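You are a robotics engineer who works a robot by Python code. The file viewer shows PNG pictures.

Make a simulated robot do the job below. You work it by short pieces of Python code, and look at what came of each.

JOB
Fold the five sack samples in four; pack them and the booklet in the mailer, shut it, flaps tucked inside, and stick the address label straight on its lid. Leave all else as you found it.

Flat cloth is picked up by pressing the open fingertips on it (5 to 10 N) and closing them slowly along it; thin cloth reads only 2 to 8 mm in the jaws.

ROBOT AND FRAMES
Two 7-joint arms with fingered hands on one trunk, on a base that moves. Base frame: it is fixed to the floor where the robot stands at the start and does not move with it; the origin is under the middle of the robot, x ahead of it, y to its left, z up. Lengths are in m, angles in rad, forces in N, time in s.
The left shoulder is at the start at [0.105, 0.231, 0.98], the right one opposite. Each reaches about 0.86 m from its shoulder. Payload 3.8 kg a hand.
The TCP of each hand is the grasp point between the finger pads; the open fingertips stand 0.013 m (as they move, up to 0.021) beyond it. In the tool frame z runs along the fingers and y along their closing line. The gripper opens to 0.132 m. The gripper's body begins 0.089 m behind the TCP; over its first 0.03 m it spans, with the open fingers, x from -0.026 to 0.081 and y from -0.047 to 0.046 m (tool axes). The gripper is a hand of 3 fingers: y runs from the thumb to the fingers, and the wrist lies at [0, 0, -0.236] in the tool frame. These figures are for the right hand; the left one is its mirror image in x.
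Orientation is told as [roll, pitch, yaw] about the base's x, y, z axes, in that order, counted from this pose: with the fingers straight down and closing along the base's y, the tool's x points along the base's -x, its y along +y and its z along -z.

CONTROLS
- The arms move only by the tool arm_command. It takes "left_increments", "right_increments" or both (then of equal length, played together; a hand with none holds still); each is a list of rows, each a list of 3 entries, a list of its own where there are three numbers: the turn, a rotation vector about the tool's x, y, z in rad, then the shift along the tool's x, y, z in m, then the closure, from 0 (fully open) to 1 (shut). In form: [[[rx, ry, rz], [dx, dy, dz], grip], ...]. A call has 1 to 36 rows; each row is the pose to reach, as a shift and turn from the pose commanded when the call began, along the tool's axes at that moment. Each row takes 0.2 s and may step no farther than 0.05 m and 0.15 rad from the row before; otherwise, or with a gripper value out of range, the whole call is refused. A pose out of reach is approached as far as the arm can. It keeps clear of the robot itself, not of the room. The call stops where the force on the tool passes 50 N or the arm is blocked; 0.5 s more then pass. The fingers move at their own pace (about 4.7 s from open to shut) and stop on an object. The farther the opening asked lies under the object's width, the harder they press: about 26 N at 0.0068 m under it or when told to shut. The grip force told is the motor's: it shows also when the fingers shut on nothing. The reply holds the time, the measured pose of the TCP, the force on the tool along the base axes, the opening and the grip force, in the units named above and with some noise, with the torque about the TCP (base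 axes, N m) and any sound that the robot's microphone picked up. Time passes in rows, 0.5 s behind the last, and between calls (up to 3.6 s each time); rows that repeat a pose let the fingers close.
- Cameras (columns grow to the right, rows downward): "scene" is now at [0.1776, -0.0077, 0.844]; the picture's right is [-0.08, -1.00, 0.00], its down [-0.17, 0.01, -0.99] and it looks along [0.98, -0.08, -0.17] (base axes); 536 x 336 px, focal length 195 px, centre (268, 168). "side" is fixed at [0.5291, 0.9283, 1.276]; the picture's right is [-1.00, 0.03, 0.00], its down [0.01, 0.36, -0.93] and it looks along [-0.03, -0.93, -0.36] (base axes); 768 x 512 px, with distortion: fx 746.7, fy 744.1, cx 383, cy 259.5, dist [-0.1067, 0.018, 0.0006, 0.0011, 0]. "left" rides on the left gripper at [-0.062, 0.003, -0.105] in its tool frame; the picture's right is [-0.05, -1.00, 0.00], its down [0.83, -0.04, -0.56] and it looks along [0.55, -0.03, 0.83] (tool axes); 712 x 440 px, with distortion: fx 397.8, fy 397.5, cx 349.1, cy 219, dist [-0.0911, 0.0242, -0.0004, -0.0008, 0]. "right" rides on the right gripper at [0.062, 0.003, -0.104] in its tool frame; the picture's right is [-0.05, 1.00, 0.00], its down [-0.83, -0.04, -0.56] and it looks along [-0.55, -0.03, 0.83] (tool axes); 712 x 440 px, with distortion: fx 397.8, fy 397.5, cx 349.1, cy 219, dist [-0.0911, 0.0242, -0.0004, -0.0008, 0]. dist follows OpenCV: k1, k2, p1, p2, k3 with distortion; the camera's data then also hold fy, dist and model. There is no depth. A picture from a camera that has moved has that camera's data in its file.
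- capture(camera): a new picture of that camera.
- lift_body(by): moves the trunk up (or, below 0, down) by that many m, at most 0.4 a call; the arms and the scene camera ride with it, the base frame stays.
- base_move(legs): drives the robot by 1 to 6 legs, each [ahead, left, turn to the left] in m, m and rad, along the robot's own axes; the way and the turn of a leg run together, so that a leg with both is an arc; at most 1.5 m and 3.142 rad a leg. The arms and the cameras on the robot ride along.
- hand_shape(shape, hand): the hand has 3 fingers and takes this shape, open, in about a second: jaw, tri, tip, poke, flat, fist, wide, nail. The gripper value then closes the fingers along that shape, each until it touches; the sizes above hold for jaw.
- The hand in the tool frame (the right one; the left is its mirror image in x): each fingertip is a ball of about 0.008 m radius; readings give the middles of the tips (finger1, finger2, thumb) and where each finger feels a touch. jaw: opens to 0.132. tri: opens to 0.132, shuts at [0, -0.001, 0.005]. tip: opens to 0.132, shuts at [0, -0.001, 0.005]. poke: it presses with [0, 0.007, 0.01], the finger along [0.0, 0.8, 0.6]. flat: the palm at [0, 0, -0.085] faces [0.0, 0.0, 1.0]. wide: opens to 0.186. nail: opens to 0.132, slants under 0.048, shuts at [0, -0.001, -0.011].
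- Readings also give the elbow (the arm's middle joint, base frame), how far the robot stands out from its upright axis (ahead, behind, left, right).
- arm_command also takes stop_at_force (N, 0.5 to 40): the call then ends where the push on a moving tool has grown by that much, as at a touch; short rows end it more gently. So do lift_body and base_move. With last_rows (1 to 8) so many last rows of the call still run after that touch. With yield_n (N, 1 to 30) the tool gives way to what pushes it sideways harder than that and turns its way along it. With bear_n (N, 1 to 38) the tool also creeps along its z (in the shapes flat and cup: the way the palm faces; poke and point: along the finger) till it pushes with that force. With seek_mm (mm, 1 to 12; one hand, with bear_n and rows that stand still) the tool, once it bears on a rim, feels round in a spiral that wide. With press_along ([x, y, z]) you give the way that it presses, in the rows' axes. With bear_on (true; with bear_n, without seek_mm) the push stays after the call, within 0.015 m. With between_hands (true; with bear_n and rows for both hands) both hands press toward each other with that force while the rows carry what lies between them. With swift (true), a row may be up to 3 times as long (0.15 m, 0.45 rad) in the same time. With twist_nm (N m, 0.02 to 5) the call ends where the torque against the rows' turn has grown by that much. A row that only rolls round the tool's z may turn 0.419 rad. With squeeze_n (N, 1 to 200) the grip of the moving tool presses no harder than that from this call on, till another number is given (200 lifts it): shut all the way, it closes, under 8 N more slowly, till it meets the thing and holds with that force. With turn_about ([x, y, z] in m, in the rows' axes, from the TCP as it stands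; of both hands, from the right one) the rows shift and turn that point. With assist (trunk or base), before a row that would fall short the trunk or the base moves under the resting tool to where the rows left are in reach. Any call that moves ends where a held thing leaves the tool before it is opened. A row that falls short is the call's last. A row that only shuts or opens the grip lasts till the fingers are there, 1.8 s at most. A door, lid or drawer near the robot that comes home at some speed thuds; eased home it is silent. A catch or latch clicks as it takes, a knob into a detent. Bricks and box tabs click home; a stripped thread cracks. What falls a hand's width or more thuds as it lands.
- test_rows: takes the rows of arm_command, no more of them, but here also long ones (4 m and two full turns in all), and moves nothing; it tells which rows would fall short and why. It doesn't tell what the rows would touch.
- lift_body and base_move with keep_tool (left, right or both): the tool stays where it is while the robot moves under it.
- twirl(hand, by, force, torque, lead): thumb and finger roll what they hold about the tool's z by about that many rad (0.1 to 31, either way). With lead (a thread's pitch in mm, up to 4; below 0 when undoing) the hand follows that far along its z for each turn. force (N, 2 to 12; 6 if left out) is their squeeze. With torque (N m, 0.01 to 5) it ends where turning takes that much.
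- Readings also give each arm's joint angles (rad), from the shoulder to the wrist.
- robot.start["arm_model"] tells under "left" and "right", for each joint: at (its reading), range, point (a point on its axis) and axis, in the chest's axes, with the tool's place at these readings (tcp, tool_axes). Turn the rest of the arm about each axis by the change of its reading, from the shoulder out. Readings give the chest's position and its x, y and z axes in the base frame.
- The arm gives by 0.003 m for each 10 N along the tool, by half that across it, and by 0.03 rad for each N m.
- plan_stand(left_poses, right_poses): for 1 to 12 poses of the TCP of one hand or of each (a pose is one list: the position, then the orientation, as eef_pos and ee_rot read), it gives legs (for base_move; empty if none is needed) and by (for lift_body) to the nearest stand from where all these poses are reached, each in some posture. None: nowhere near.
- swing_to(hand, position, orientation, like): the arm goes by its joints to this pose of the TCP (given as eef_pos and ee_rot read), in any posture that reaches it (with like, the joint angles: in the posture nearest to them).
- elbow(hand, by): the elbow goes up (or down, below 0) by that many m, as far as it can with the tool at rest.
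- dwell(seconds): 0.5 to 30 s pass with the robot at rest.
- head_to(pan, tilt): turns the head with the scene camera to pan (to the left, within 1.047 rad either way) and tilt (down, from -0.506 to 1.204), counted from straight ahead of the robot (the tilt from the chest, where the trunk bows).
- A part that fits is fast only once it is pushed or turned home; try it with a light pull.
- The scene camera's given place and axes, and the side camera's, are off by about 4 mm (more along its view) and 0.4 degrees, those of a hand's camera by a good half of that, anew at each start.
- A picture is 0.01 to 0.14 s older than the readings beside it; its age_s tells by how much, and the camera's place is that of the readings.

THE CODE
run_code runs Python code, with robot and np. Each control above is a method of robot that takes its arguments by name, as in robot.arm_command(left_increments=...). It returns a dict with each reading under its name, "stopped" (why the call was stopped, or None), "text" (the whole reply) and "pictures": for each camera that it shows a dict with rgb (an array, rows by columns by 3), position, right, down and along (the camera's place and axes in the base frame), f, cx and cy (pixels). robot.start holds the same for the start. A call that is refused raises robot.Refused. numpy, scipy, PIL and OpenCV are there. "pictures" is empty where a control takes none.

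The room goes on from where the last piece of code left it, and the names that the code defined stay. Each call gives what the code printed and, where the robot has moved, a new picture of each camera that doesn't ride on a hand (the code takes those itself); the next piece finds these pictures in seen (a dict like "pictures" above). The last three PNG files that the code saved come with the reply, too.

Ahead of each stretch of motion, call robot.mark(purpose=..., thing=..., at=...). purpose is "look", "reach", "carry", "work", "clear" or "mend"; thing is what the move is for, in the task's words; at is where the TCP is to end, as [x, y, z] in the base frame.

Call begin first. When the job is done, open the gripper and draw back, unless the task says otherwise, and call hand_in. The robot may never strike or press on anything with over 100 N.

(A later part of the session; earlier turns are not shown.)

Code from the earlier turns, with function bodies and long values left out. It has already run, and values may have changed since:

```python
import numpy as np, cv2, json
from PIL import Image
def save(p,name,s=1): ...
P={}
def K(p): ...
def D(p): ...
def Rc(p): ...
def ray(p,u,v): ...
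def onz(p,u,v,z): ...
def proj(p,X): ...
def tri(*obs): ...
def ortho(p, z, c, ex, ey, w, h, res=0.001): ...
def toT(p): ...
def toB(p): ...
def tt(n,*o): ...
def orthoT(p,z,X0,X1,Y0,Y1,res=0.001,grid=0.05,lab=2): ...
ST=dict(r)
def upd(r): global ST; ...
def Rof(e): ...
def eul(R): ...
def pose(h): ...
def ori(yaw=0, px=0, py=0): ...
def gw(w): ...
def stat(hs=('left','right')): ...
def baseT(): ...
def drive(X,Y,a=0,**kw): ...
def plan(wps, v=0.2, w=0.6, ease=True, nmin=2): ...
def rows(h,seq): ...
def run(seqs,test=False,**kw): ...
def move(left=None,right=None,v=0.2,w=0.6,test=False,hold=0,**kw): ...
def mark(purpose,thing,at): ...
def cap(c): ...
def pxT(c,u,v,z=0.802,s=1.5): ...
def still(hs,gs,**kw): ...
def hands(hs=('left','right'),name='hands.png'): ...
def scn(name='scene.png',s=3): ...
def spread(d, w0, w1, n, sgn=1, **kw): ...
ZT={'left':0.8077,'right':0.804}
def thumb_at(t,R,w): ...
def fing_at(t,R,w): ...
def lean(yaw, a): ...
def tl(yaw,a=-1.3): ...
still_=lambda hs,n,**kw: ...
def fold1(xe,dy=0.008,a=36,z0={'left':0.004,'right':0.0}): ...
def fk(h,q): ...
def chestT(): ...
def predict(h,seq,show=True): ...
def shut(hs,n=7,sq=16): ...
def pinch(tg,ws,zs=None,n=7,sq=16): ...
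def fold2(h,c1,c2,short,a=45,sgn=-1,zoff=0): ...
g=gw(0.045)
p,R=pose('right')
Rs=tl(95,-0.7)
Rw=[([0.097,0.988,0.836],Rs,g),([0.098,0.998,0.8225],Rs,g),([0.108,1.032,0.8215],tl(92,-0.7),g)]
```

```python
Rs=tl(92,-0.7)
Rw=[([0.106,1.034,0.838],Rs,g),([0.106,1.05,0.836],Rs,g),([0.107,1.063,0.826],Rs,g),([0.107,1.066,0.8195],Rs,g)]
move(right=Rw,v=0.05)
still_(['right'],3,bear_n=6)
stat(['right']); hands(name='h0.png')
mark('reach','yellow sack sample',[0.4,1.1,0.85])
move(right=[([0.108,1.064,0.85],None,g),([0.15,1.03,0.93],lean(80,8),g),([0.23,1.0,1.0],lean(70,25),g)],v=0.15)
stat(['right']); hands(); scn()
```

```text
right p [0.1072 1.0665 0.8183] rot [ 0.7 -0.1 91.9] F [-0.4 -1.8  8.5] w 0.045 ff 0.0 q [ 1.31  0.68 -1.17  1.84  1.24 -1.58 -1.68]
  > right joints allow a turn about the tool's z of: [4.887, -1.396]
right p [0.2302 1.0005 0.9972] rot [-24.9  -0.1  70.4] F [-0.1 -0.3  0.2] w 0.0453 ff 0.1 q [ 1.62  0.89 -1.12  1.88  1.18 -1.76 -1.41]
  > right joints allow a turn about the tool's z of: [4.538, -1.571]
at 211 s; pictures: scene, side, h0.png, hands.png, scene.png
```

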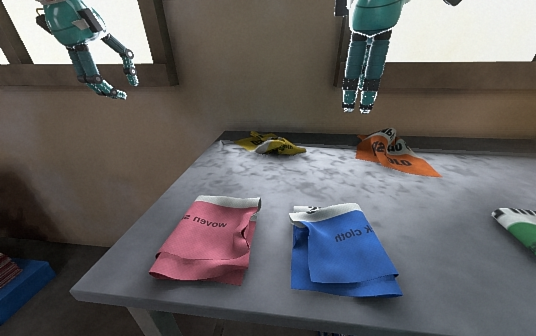

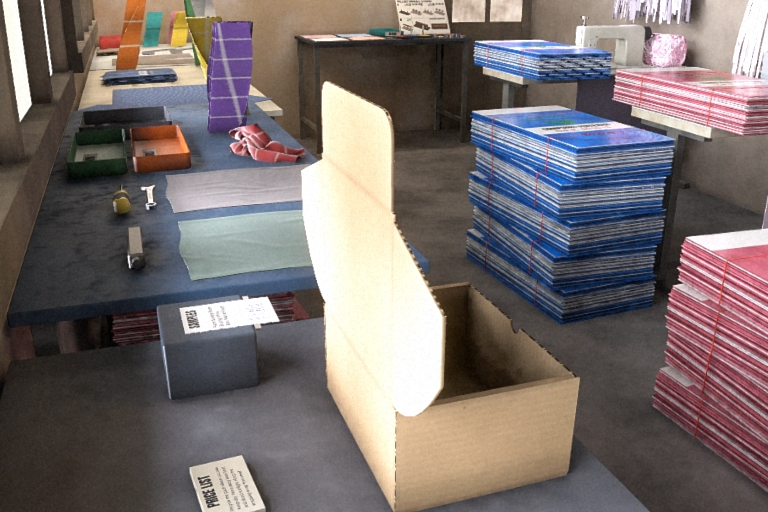

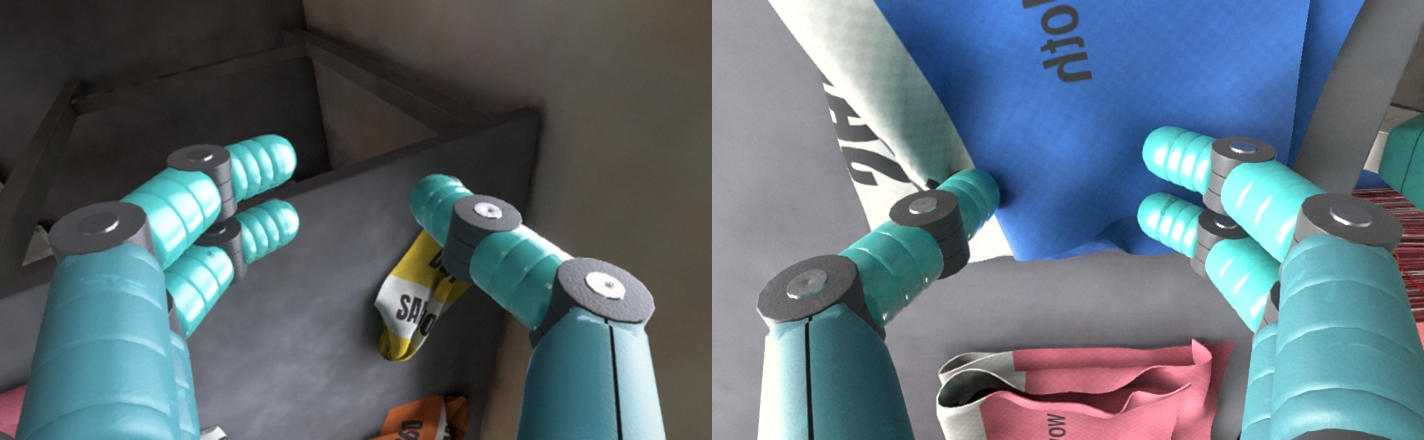

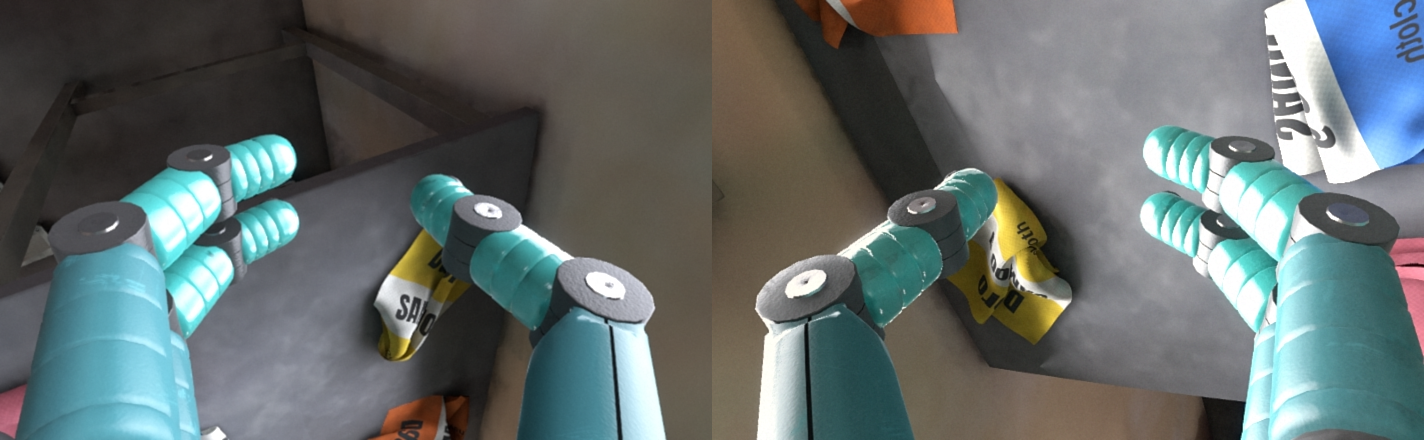

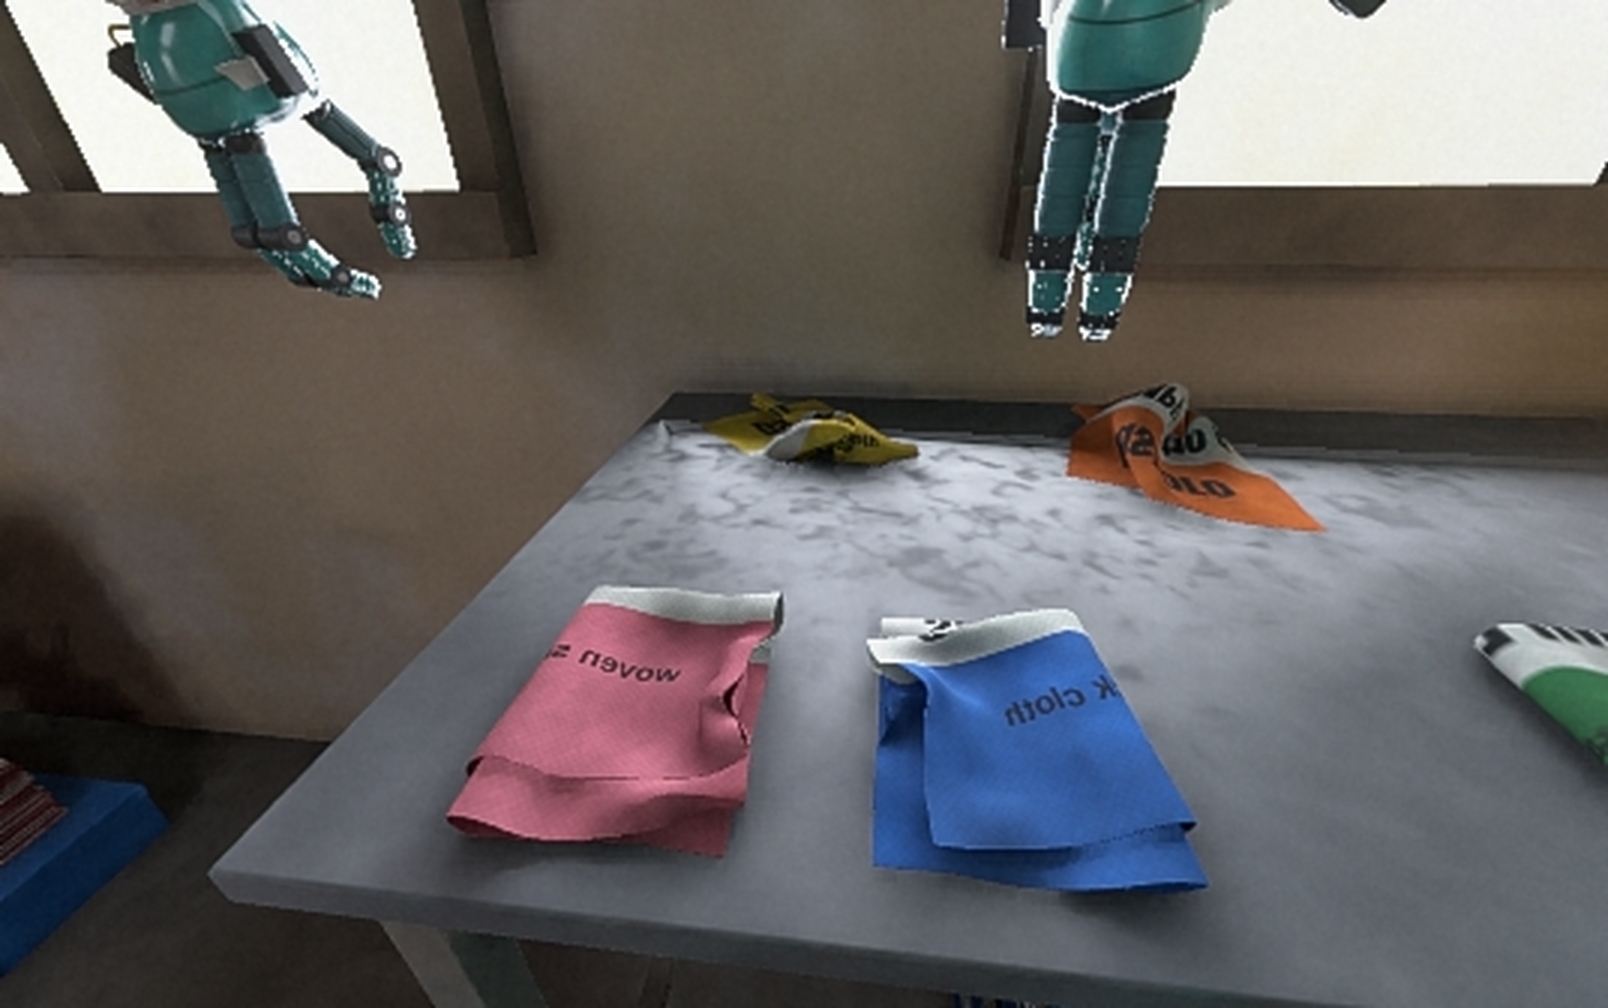

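```python
Y0=dict(P)
a=np.array(Image.fromarray(P['left']['rgb'][200:380,350:530]).resize((720,720),Image.BICUBIC)); b=np.array(Image.fromarray(P['right']['rgb'][170:350,210:390]).resize((720,720),Image.BICUBIC))
Image.fromarray(np.hstack([a,b])).save('z.png')
Image.fromarray(P['scene']['rgb'][122:164,225:315]).resize((1440,672),Image.BICUBIC).save('z2.png')
Image.fromarray(np.hstack([orthoT(P['left'],0.815,0.35,0.62,1.02,1.33,0.0005,0.05,1),orthoT(P['right'],0.815,0.35,0.62,1.02,1.33,0.0005,0.05,1)])).save('o.png')
```

```text
at 211 s; pictures: z.png, z2.png, o.png
```

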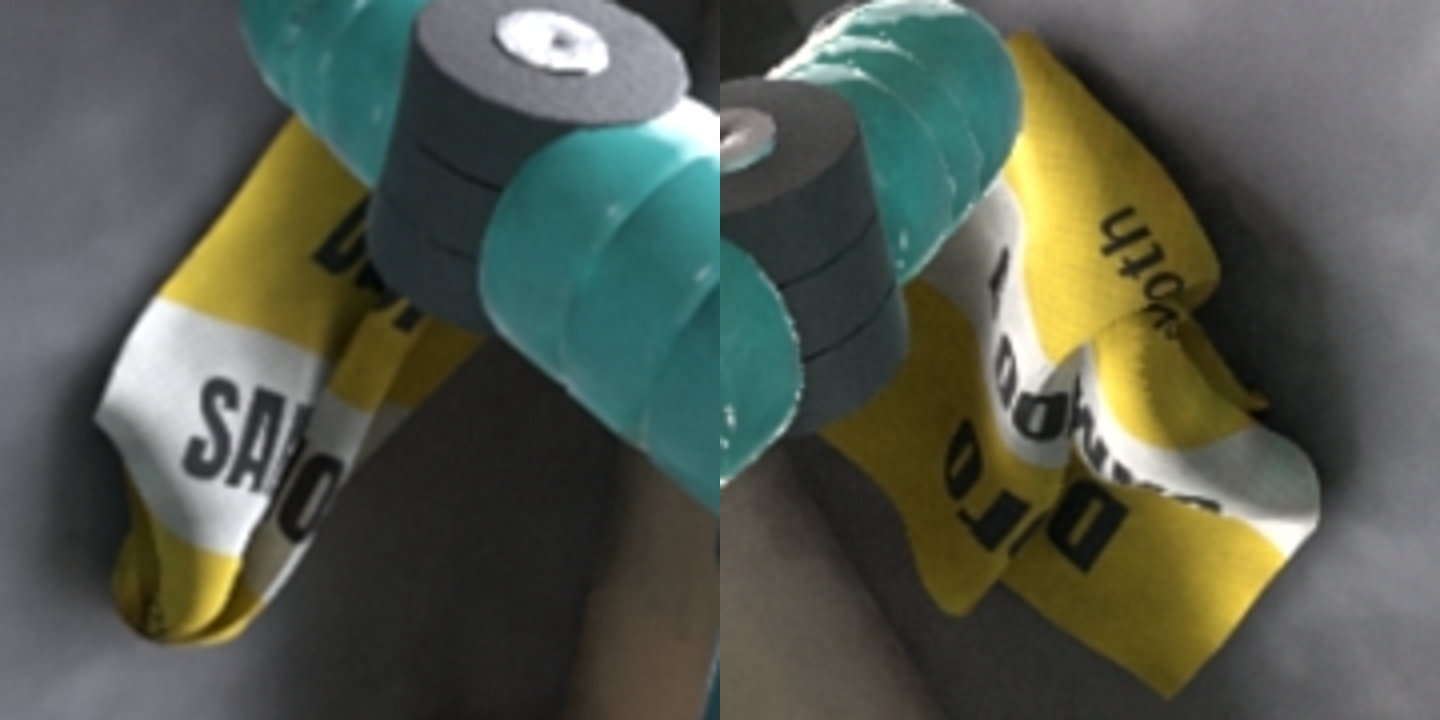

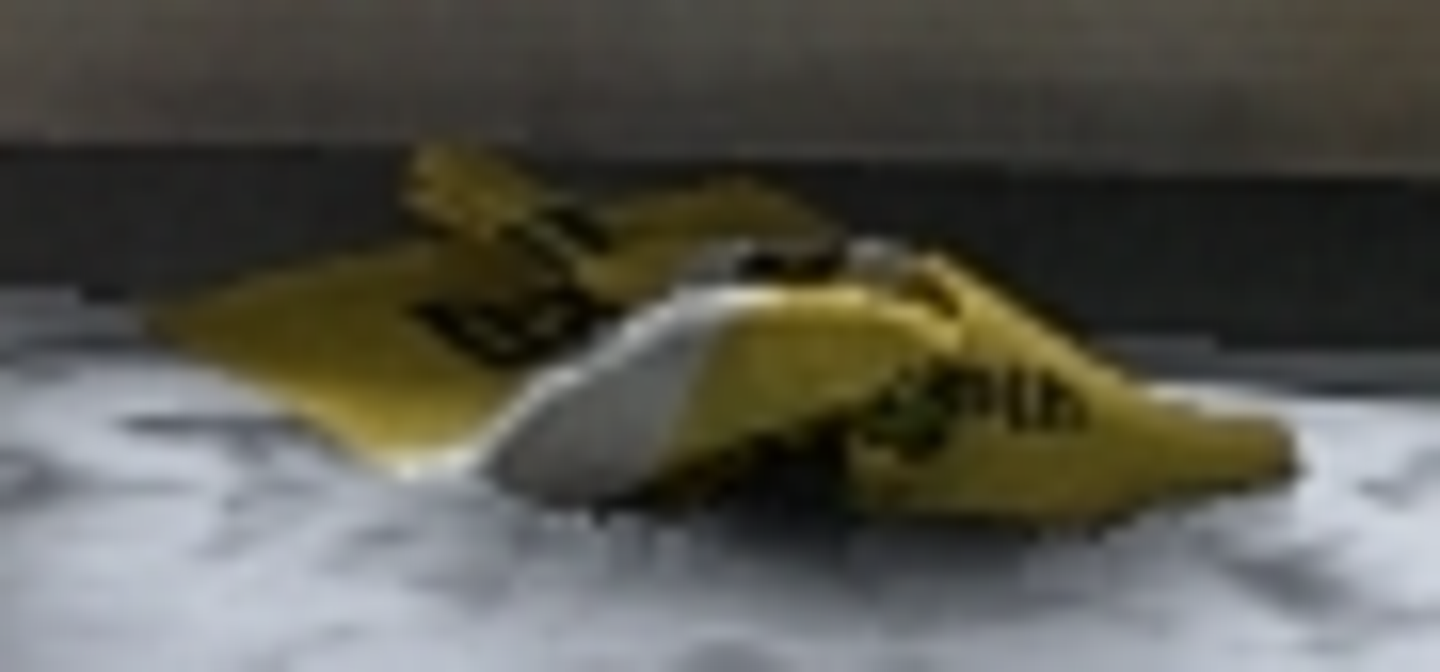

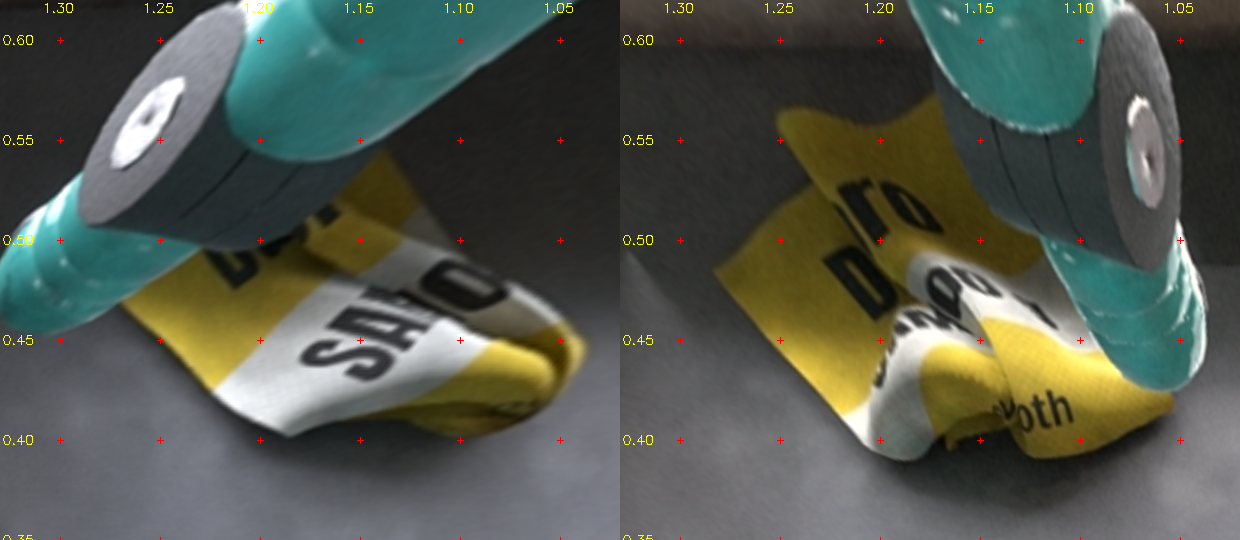

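```python
mark('reach','yellow sack sample',[0.465,1.23,0.83])
drive(-0.262,1.06,0.04)
upd(robot.lift_body(by=-0.06))
stat(); print(ST['trunk travel left (down, up)'],toT(cap('scene')['position']))
g=gw(0.02)
Lw=[([0.39,1.33,0.95],lean(62,30),g),([0.44,1.26,0.90],lean(52,30),g)]
r=move(left=Lw+[([0.462,1.235,0.825],lean(50,30),g)],v=0.15,test=True)
hands(); scn()
```

```text
base [-0.2589  1.0543  0.039 ] None
left p [0.3887 1.4034 0.943 ] rot [-25.   -0.3  76. ] F [ 1.3  0.6 -1.1] w 0.0354 ff 0.0 q [ 1.66  1.31 -1.03  1.45 -1.65  1.26  0.26]
right p [0.2649 0.9356 0.9392] rot [-25.   -0.1  65.9] F [ 0.1 -0.1  0.1] w 0.0453 ff 0.0 q [ 1.7   0.92 -0.95  2.01  1.15 -1.92 -1.36]
[-0.398, 0.083] [-0.0722  1.0634  0.9572]
every row is in reach
left fingertips at the last pose, as now bent (base frame): [[0.474, 1.214, 0.806], [0.465, 1.192, 0.805], [0.511, 1.185, 0.833]]
at 214 s; pictures: scene, side, hands.png, scene.png
```

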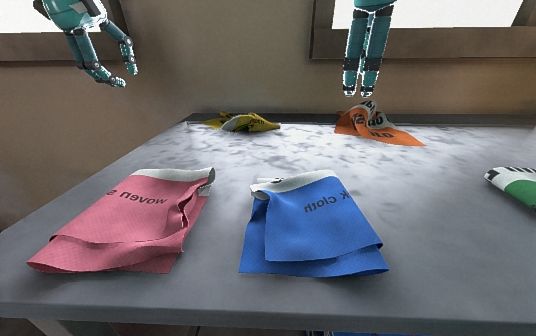

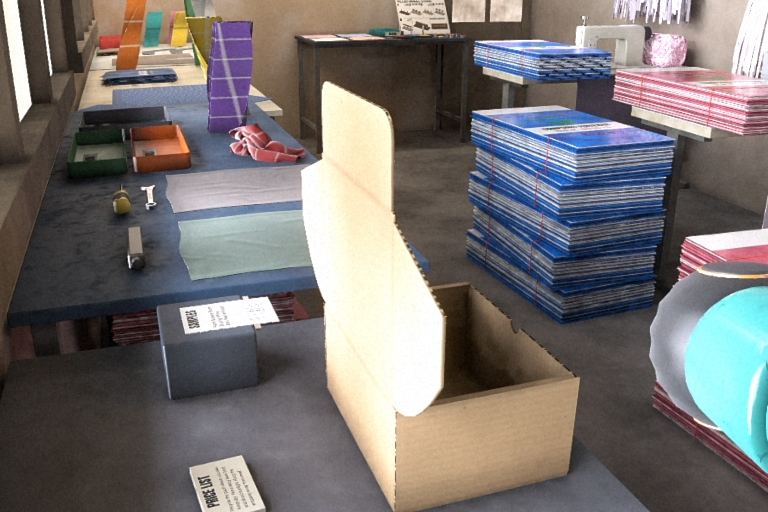

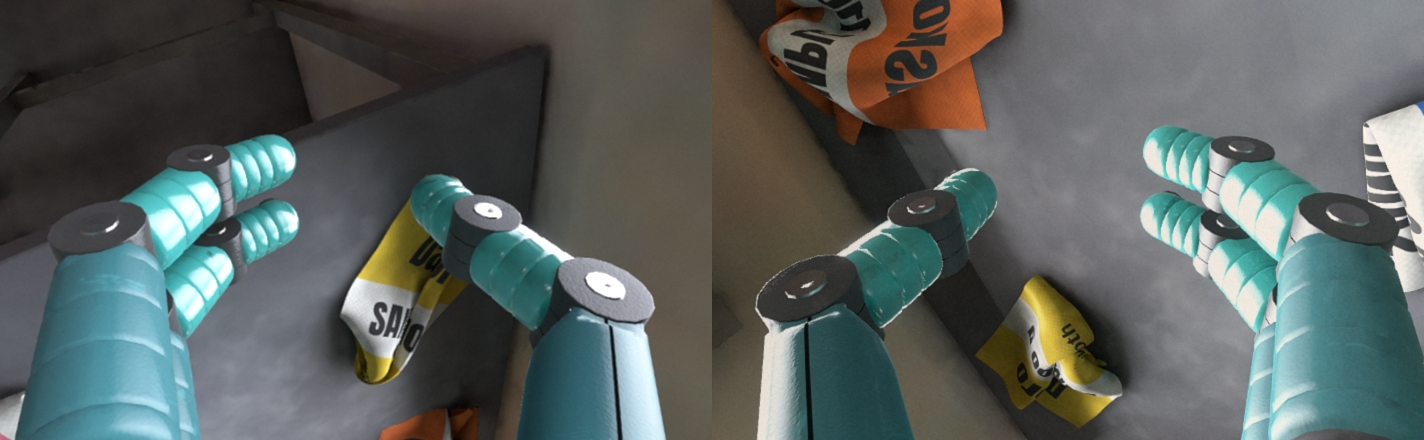

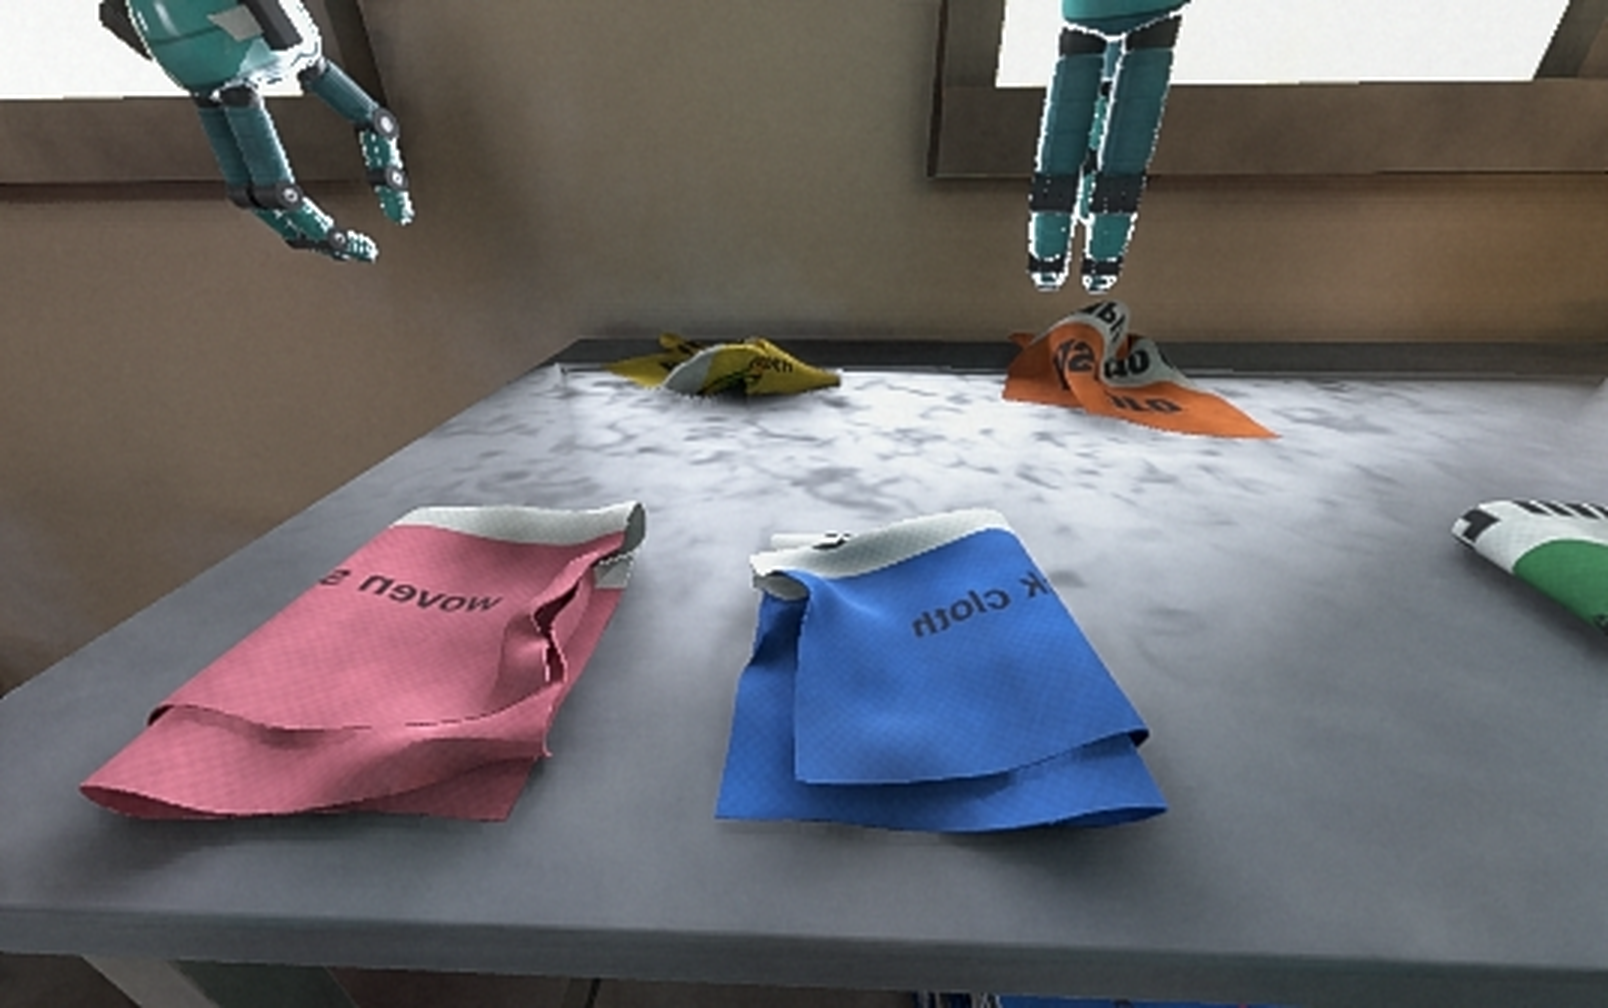

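```python
Y1=dict(P)
move(left=[([0.42,1.33,0.915],lean(62,28),g),([0.46,1.25,0.875],lean(50,27),g)],v=0.15)
stat(['left']); hands(); Y2=dict(P)
Image.fromarray(np.hstack([orthoT(P['left'],0.81,0.35,0.62,1.02,1.33,0.0005,0.05,1),orthoT(P['right'],0.81,0.35,0.62,1.02,1.33,0.0005,0.05,1)])).save('o.png')
```

```text
left p [0.4601 1.2498 0.8728] rot [-27.1   0.3  50.1] F [ 1.1  0.8 -1.7] w 0.0201 ff 0.0 q [ 1.7   0.85 -1.05  1.02 -1.62  1.16 -0.23]
  > left joints allow a turn about the tool's z of: [2.618, -3.142]
at 216 s; pictures: scene, side, hands.png, o.png
```

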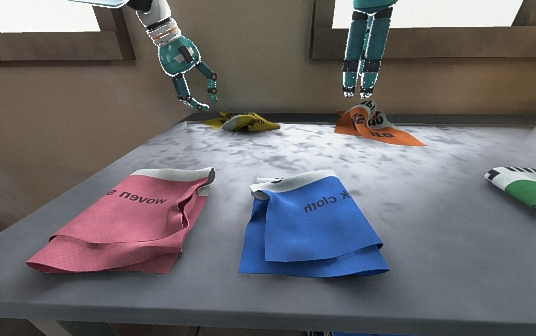

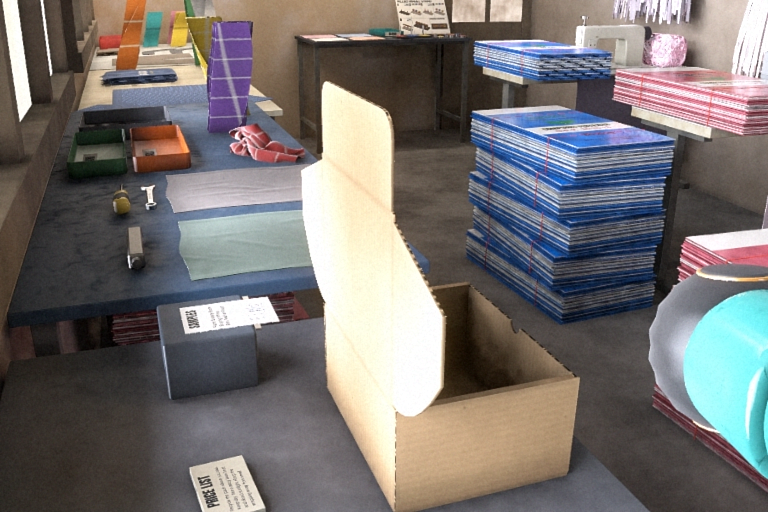

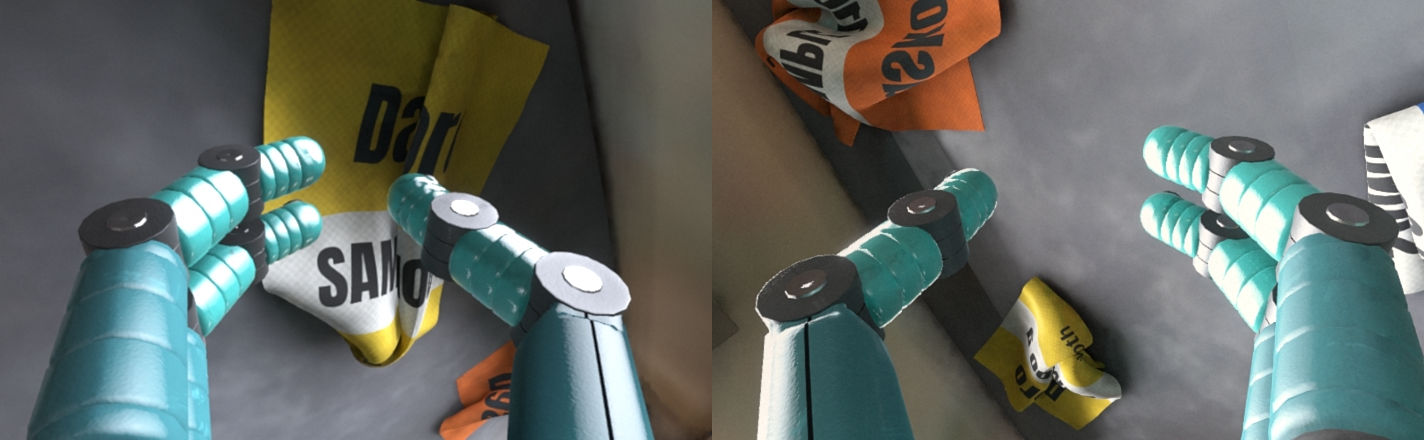

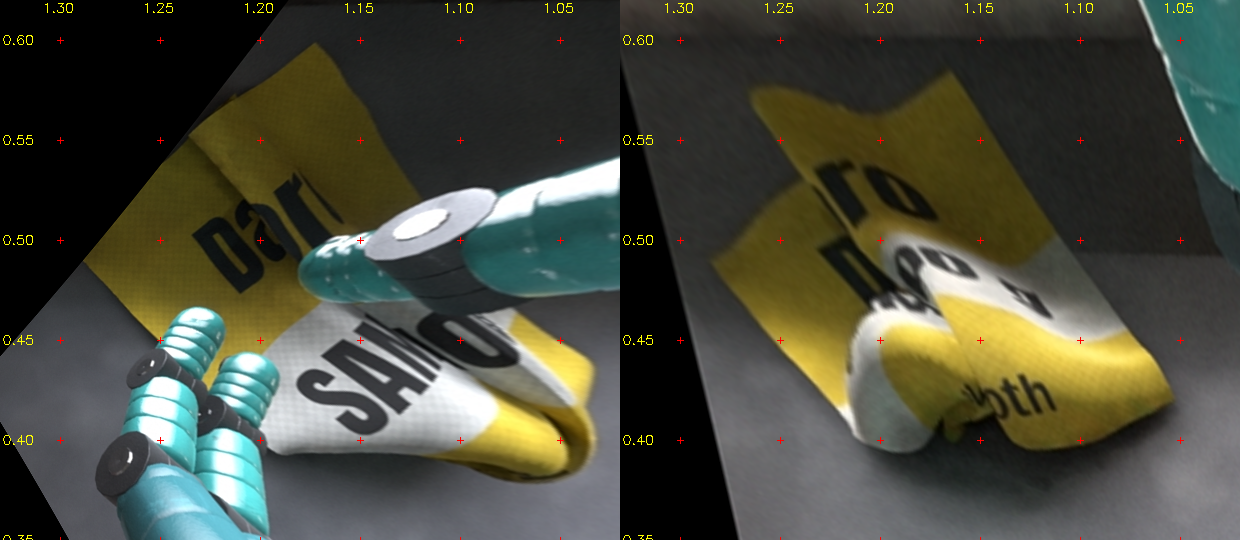

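```python
w=0.02; g=gw(w)
Ra=lean(50,24); Rb=lean(10,24)
t0=fing_at([0.472,1.241,ZT['left']+0.008+0.003],Ra,w)
mark('reach','yellow sack sample',t0)
move(left=[(t0+[0,0,0.02],Ra,g),(t0,Ra,g)],v=0.06)
dn=(Ra.T@np.array([0,0,-1.])).tolist()
still_(['left'],3,bear_n=4,press_along=dn)
stat(['left']); hands(name='h0.png')
p,R=pose('left'); zf=(p+R@np.array([0,w/2+0.008,0.005]))[2]
t1=fing_at([0.337,1.137,zf],Rb,w); tm=fing_at([0.40,1.20,zf],lean(30,24),w)
r=move(left=[(tm,lean(30,24),g),(t1,Rb,g)],v=0.06,test=True)
if 'every row is in reach' in r['text']:
    mark('carry','yellow sack sample, nearer',t1)
    move(left=[(tm,lean(30,24),g),(t1,Rb,g)],v=0.06,bear_n=4,press_along=dn)
    stat(['left']); hands(); scn()
```

```text
left p [0.4828 1.2324 0.8263] rot [-23.8  -0.1  50. ] F [0.1 1.5 3.8] w 0.0198 ff 0.1 q [ 1.74  0.65 -1.08  0.68 -1.62  1.15 -0.38]
  > left joints allow a turn about the tool's z of: [2.618, -3.316]
every row is in reach
left fingertips at the last pose, as now bent (base frame): [[0.408, 1.069, 0.813], [0.386, 1.058, 0.814], [0.412, 1.035, 0.828]]
left p [0.3406 1.1236 0.8272] rot [-24.1  -0.5  10. ] F [1.7 1.2 3.1] w 0.0204 ff 0.0 q [ 1.63  0.79 -1.08  1.34 -1.55  1.23 -0.6 ]
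  > left joints allow a turn about the tool's z of: [2.269, -3.491]
at 222 s; pictures: scene, side, h0.png, hands.png, scene.png
```

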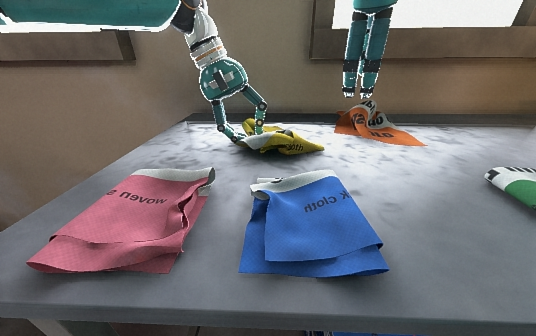

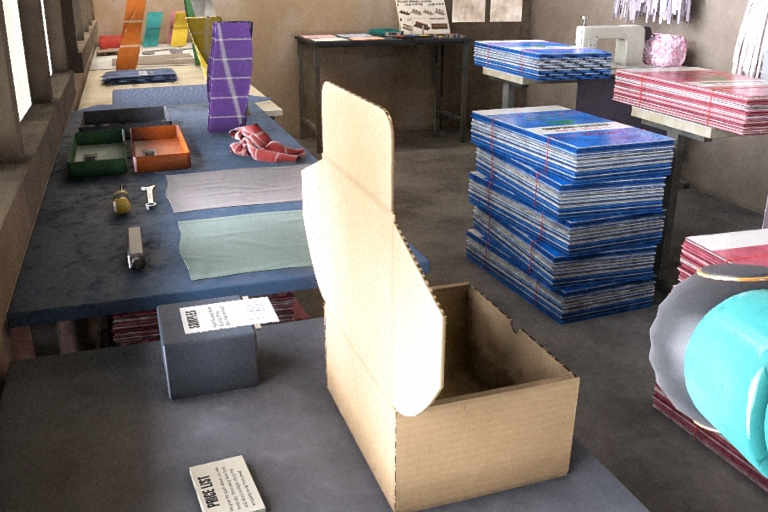

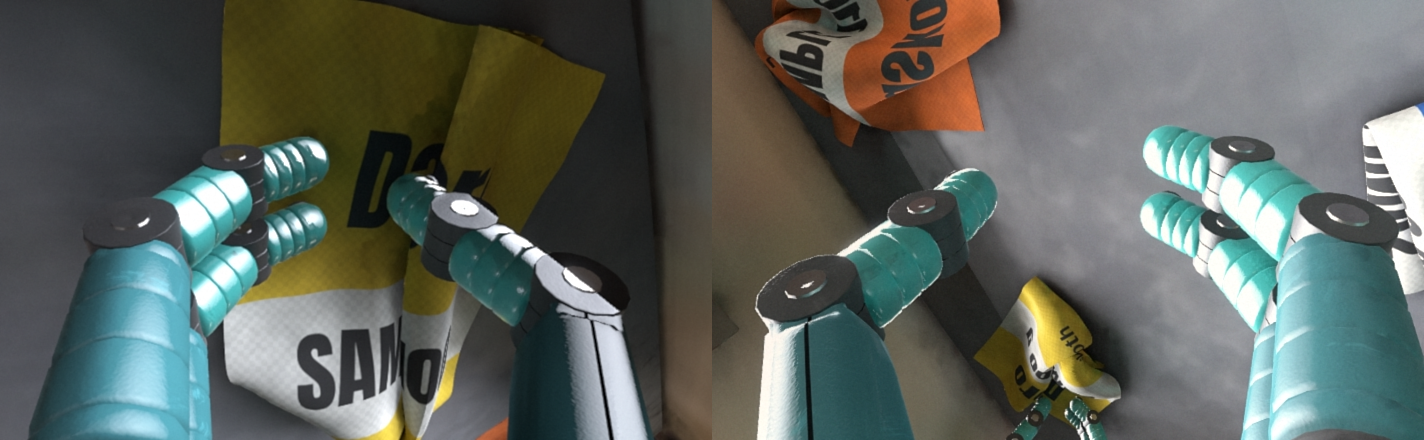

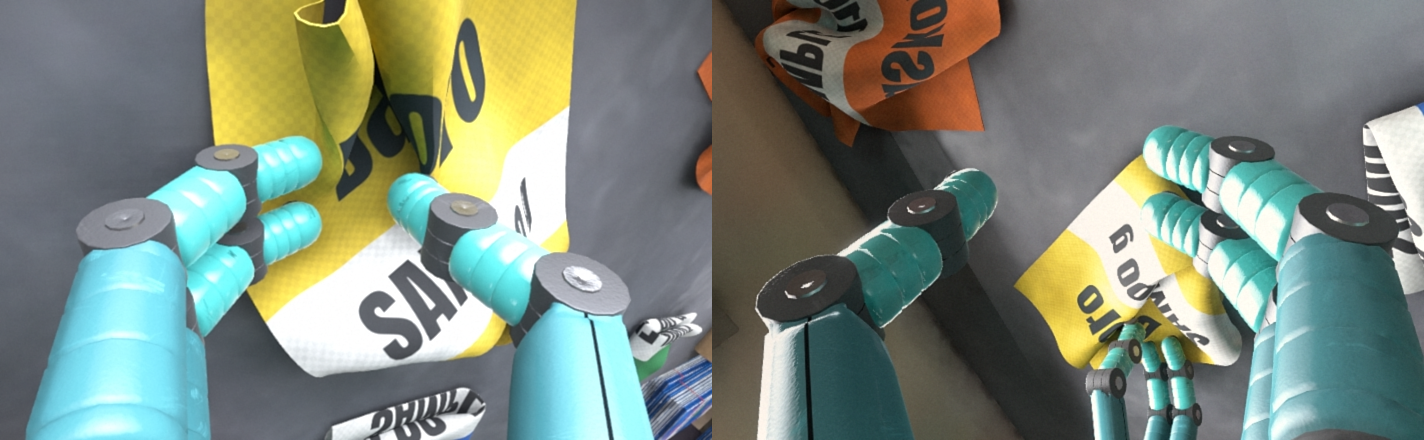

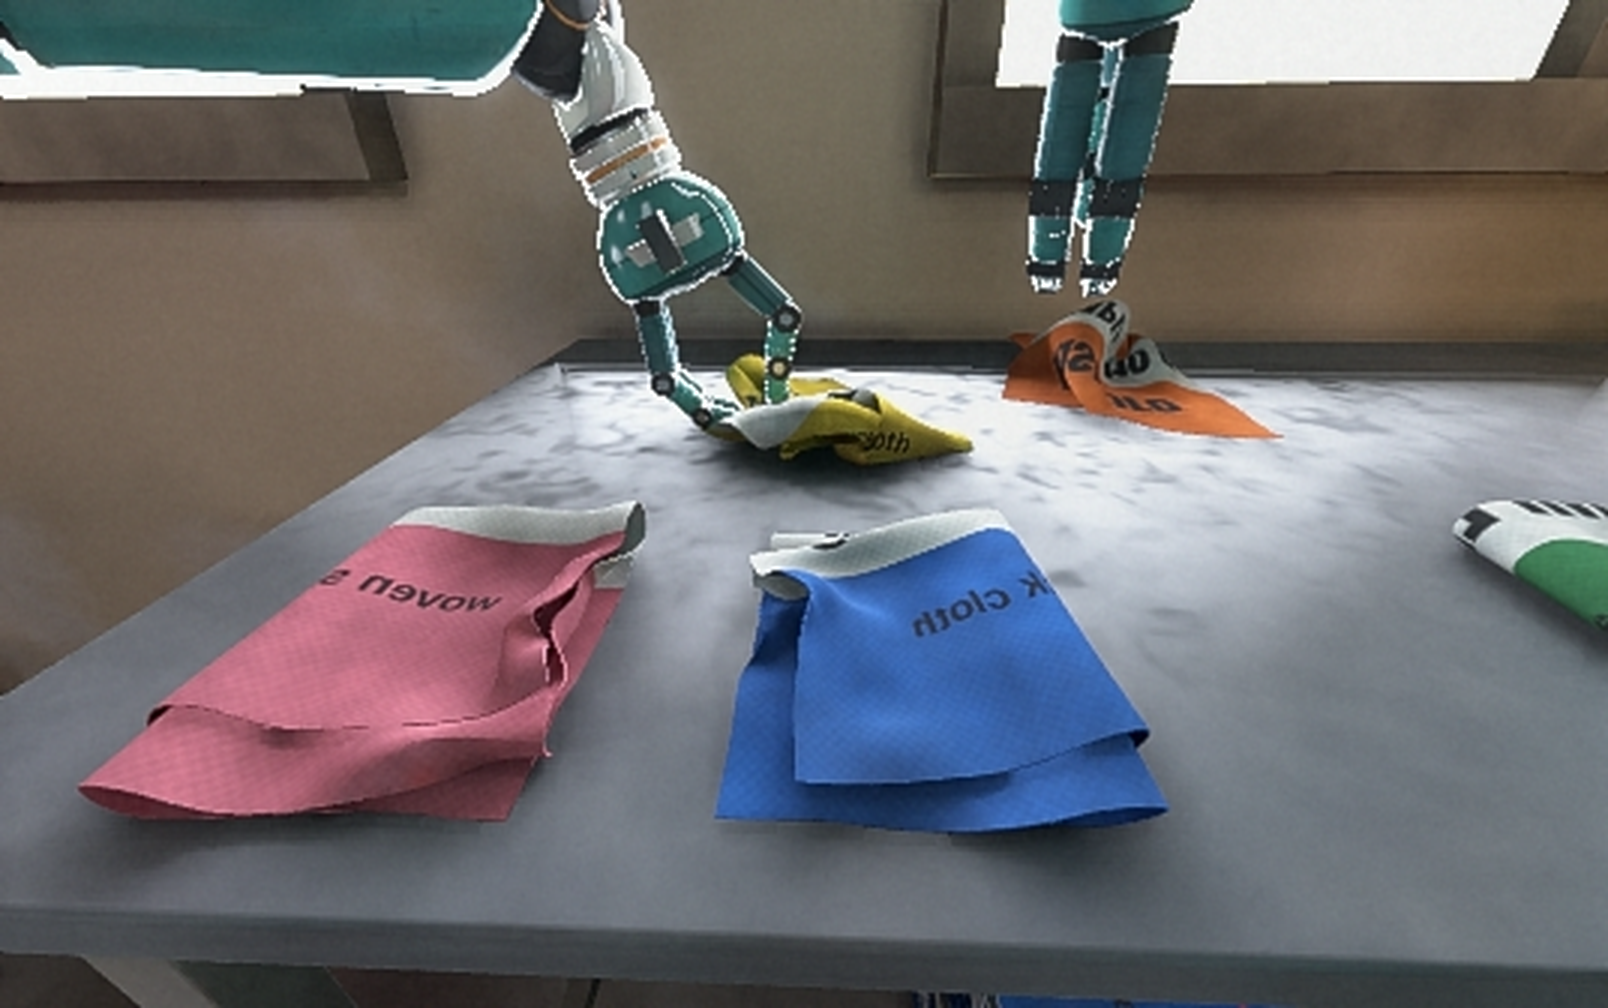

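```python
stat(['left','right'])
hands(); scn()
```

```text
left p [0.3406 1.1236 0.8272] rot [-24.1  -0.5  10. ] F [1.7 1.2 3.1] w 0.0204 ff 0.0 q [ 1.63  0.79 -1.08  1.34 -1.55  1.23 -0.6 ]
right p [0.265  0.936  0.9375] rot [-24.9  -0.1  65.9] F [ 0.   0.  -0.1] w 0.0453 ff 0.1 q [ 1.7   0.92 -0.95  2.01  1.15 -1.92 -1.36]
  > left joints allow a turn about the tool's z of: [2.269, -3.491]
at 222 s; pictures: hands.png, scene.png
```

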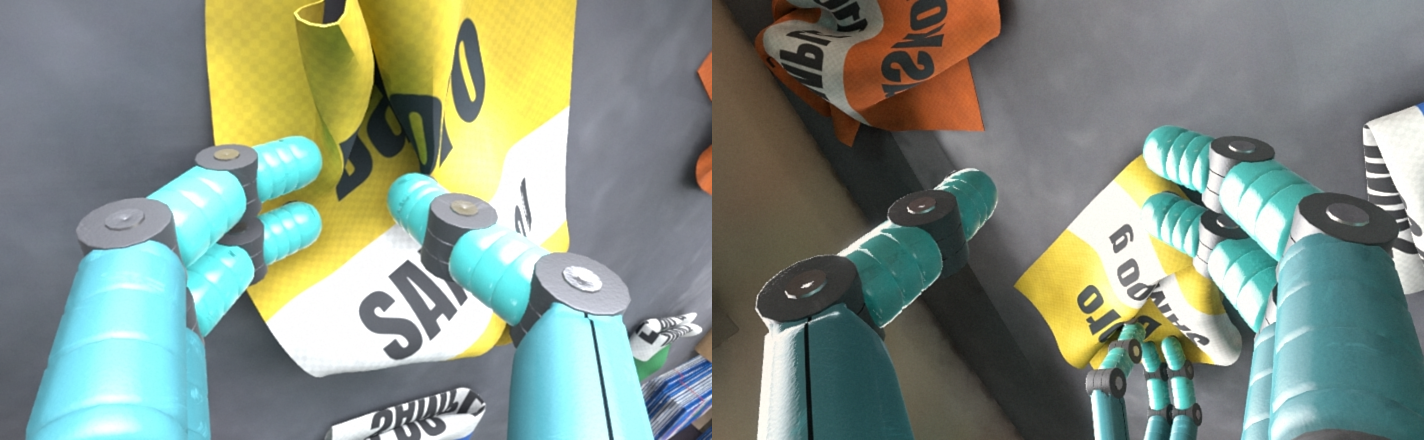

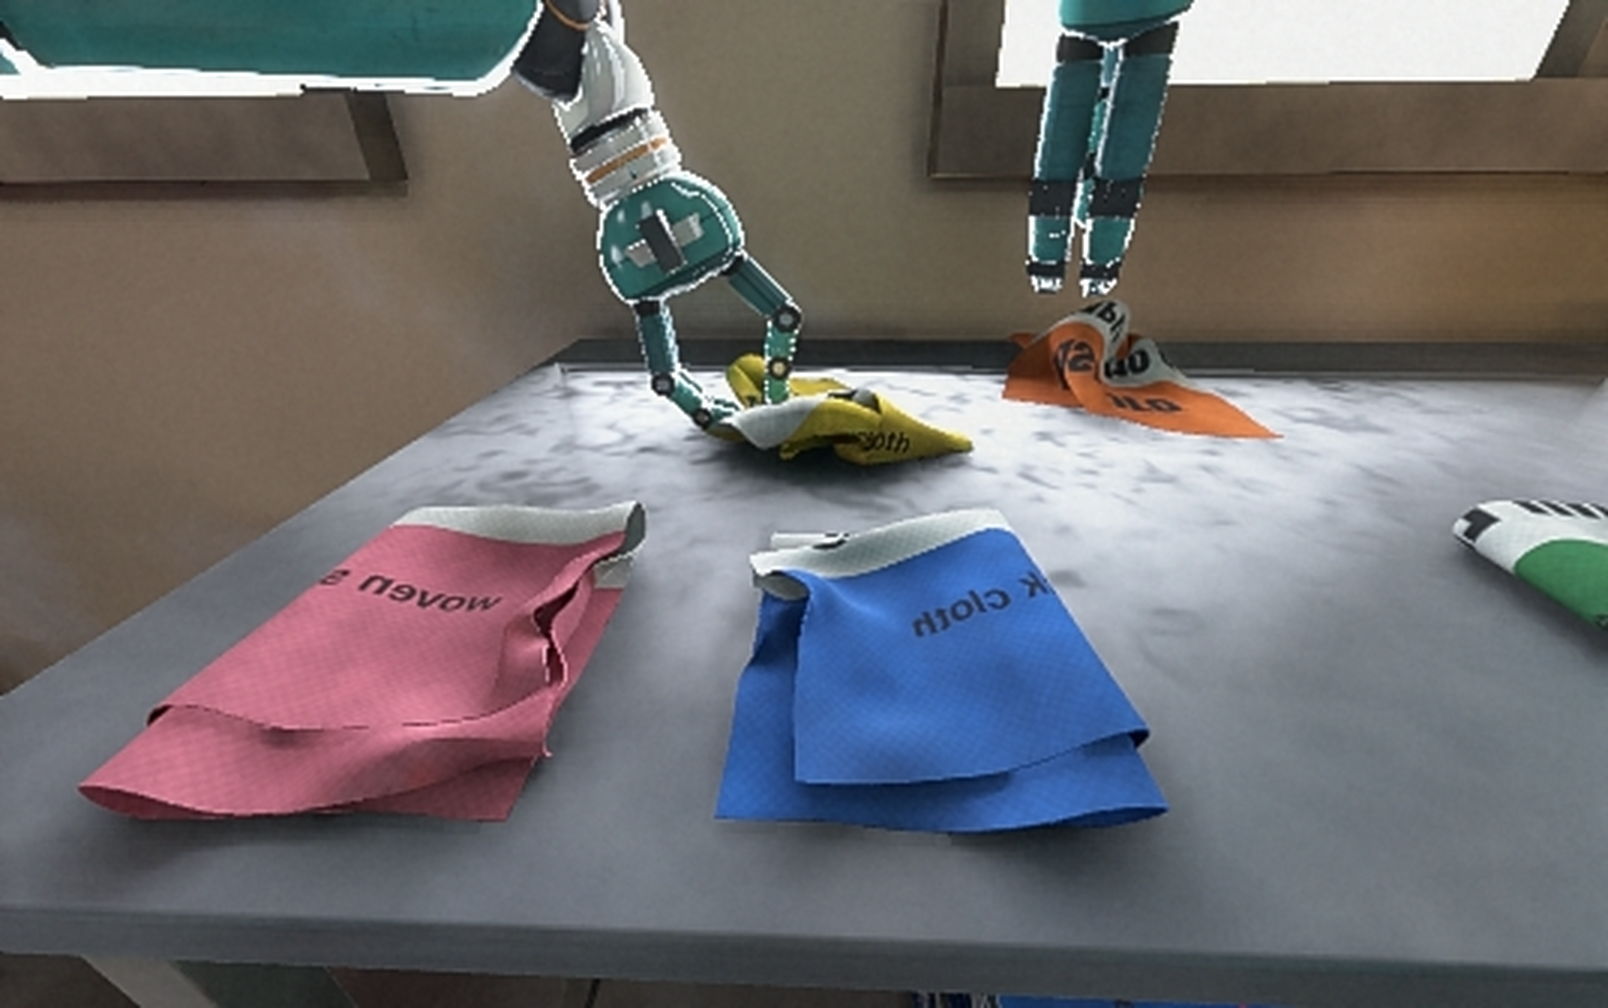

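```python
a=orthoT(P['left'],0.803,0.15,0.60,0.85,1.30)
b=orthoT(P['right'],0.803,0.15,0.60,0.85,1.30)
Image.fromarray(np.hstack([a,b])).resize((1800,900)).save('o.png')
save(P['right'],'r.png',2)
print('corner from right',pxT('right',1015-712,287,0.803,1), pxT('right',1143-712,156,0.803,1))
print(baseT(), chestT())
```

```text
corner from right [0.4589 1.0684 0.803 ] [0.2914 0.9753 0.803 ]
[-0.2588  1.0543  0.039 ] (array([-0.2282,  1.0576,  1.0991]), array([[ 0.9128, -0.0367,  0.407 ],
       [ 0.0335,  0.9994,  0.015 ],
       [-0.4072,  0.    ,  0.9133]]))
at 222 s; pictures: o.png, r.png
```

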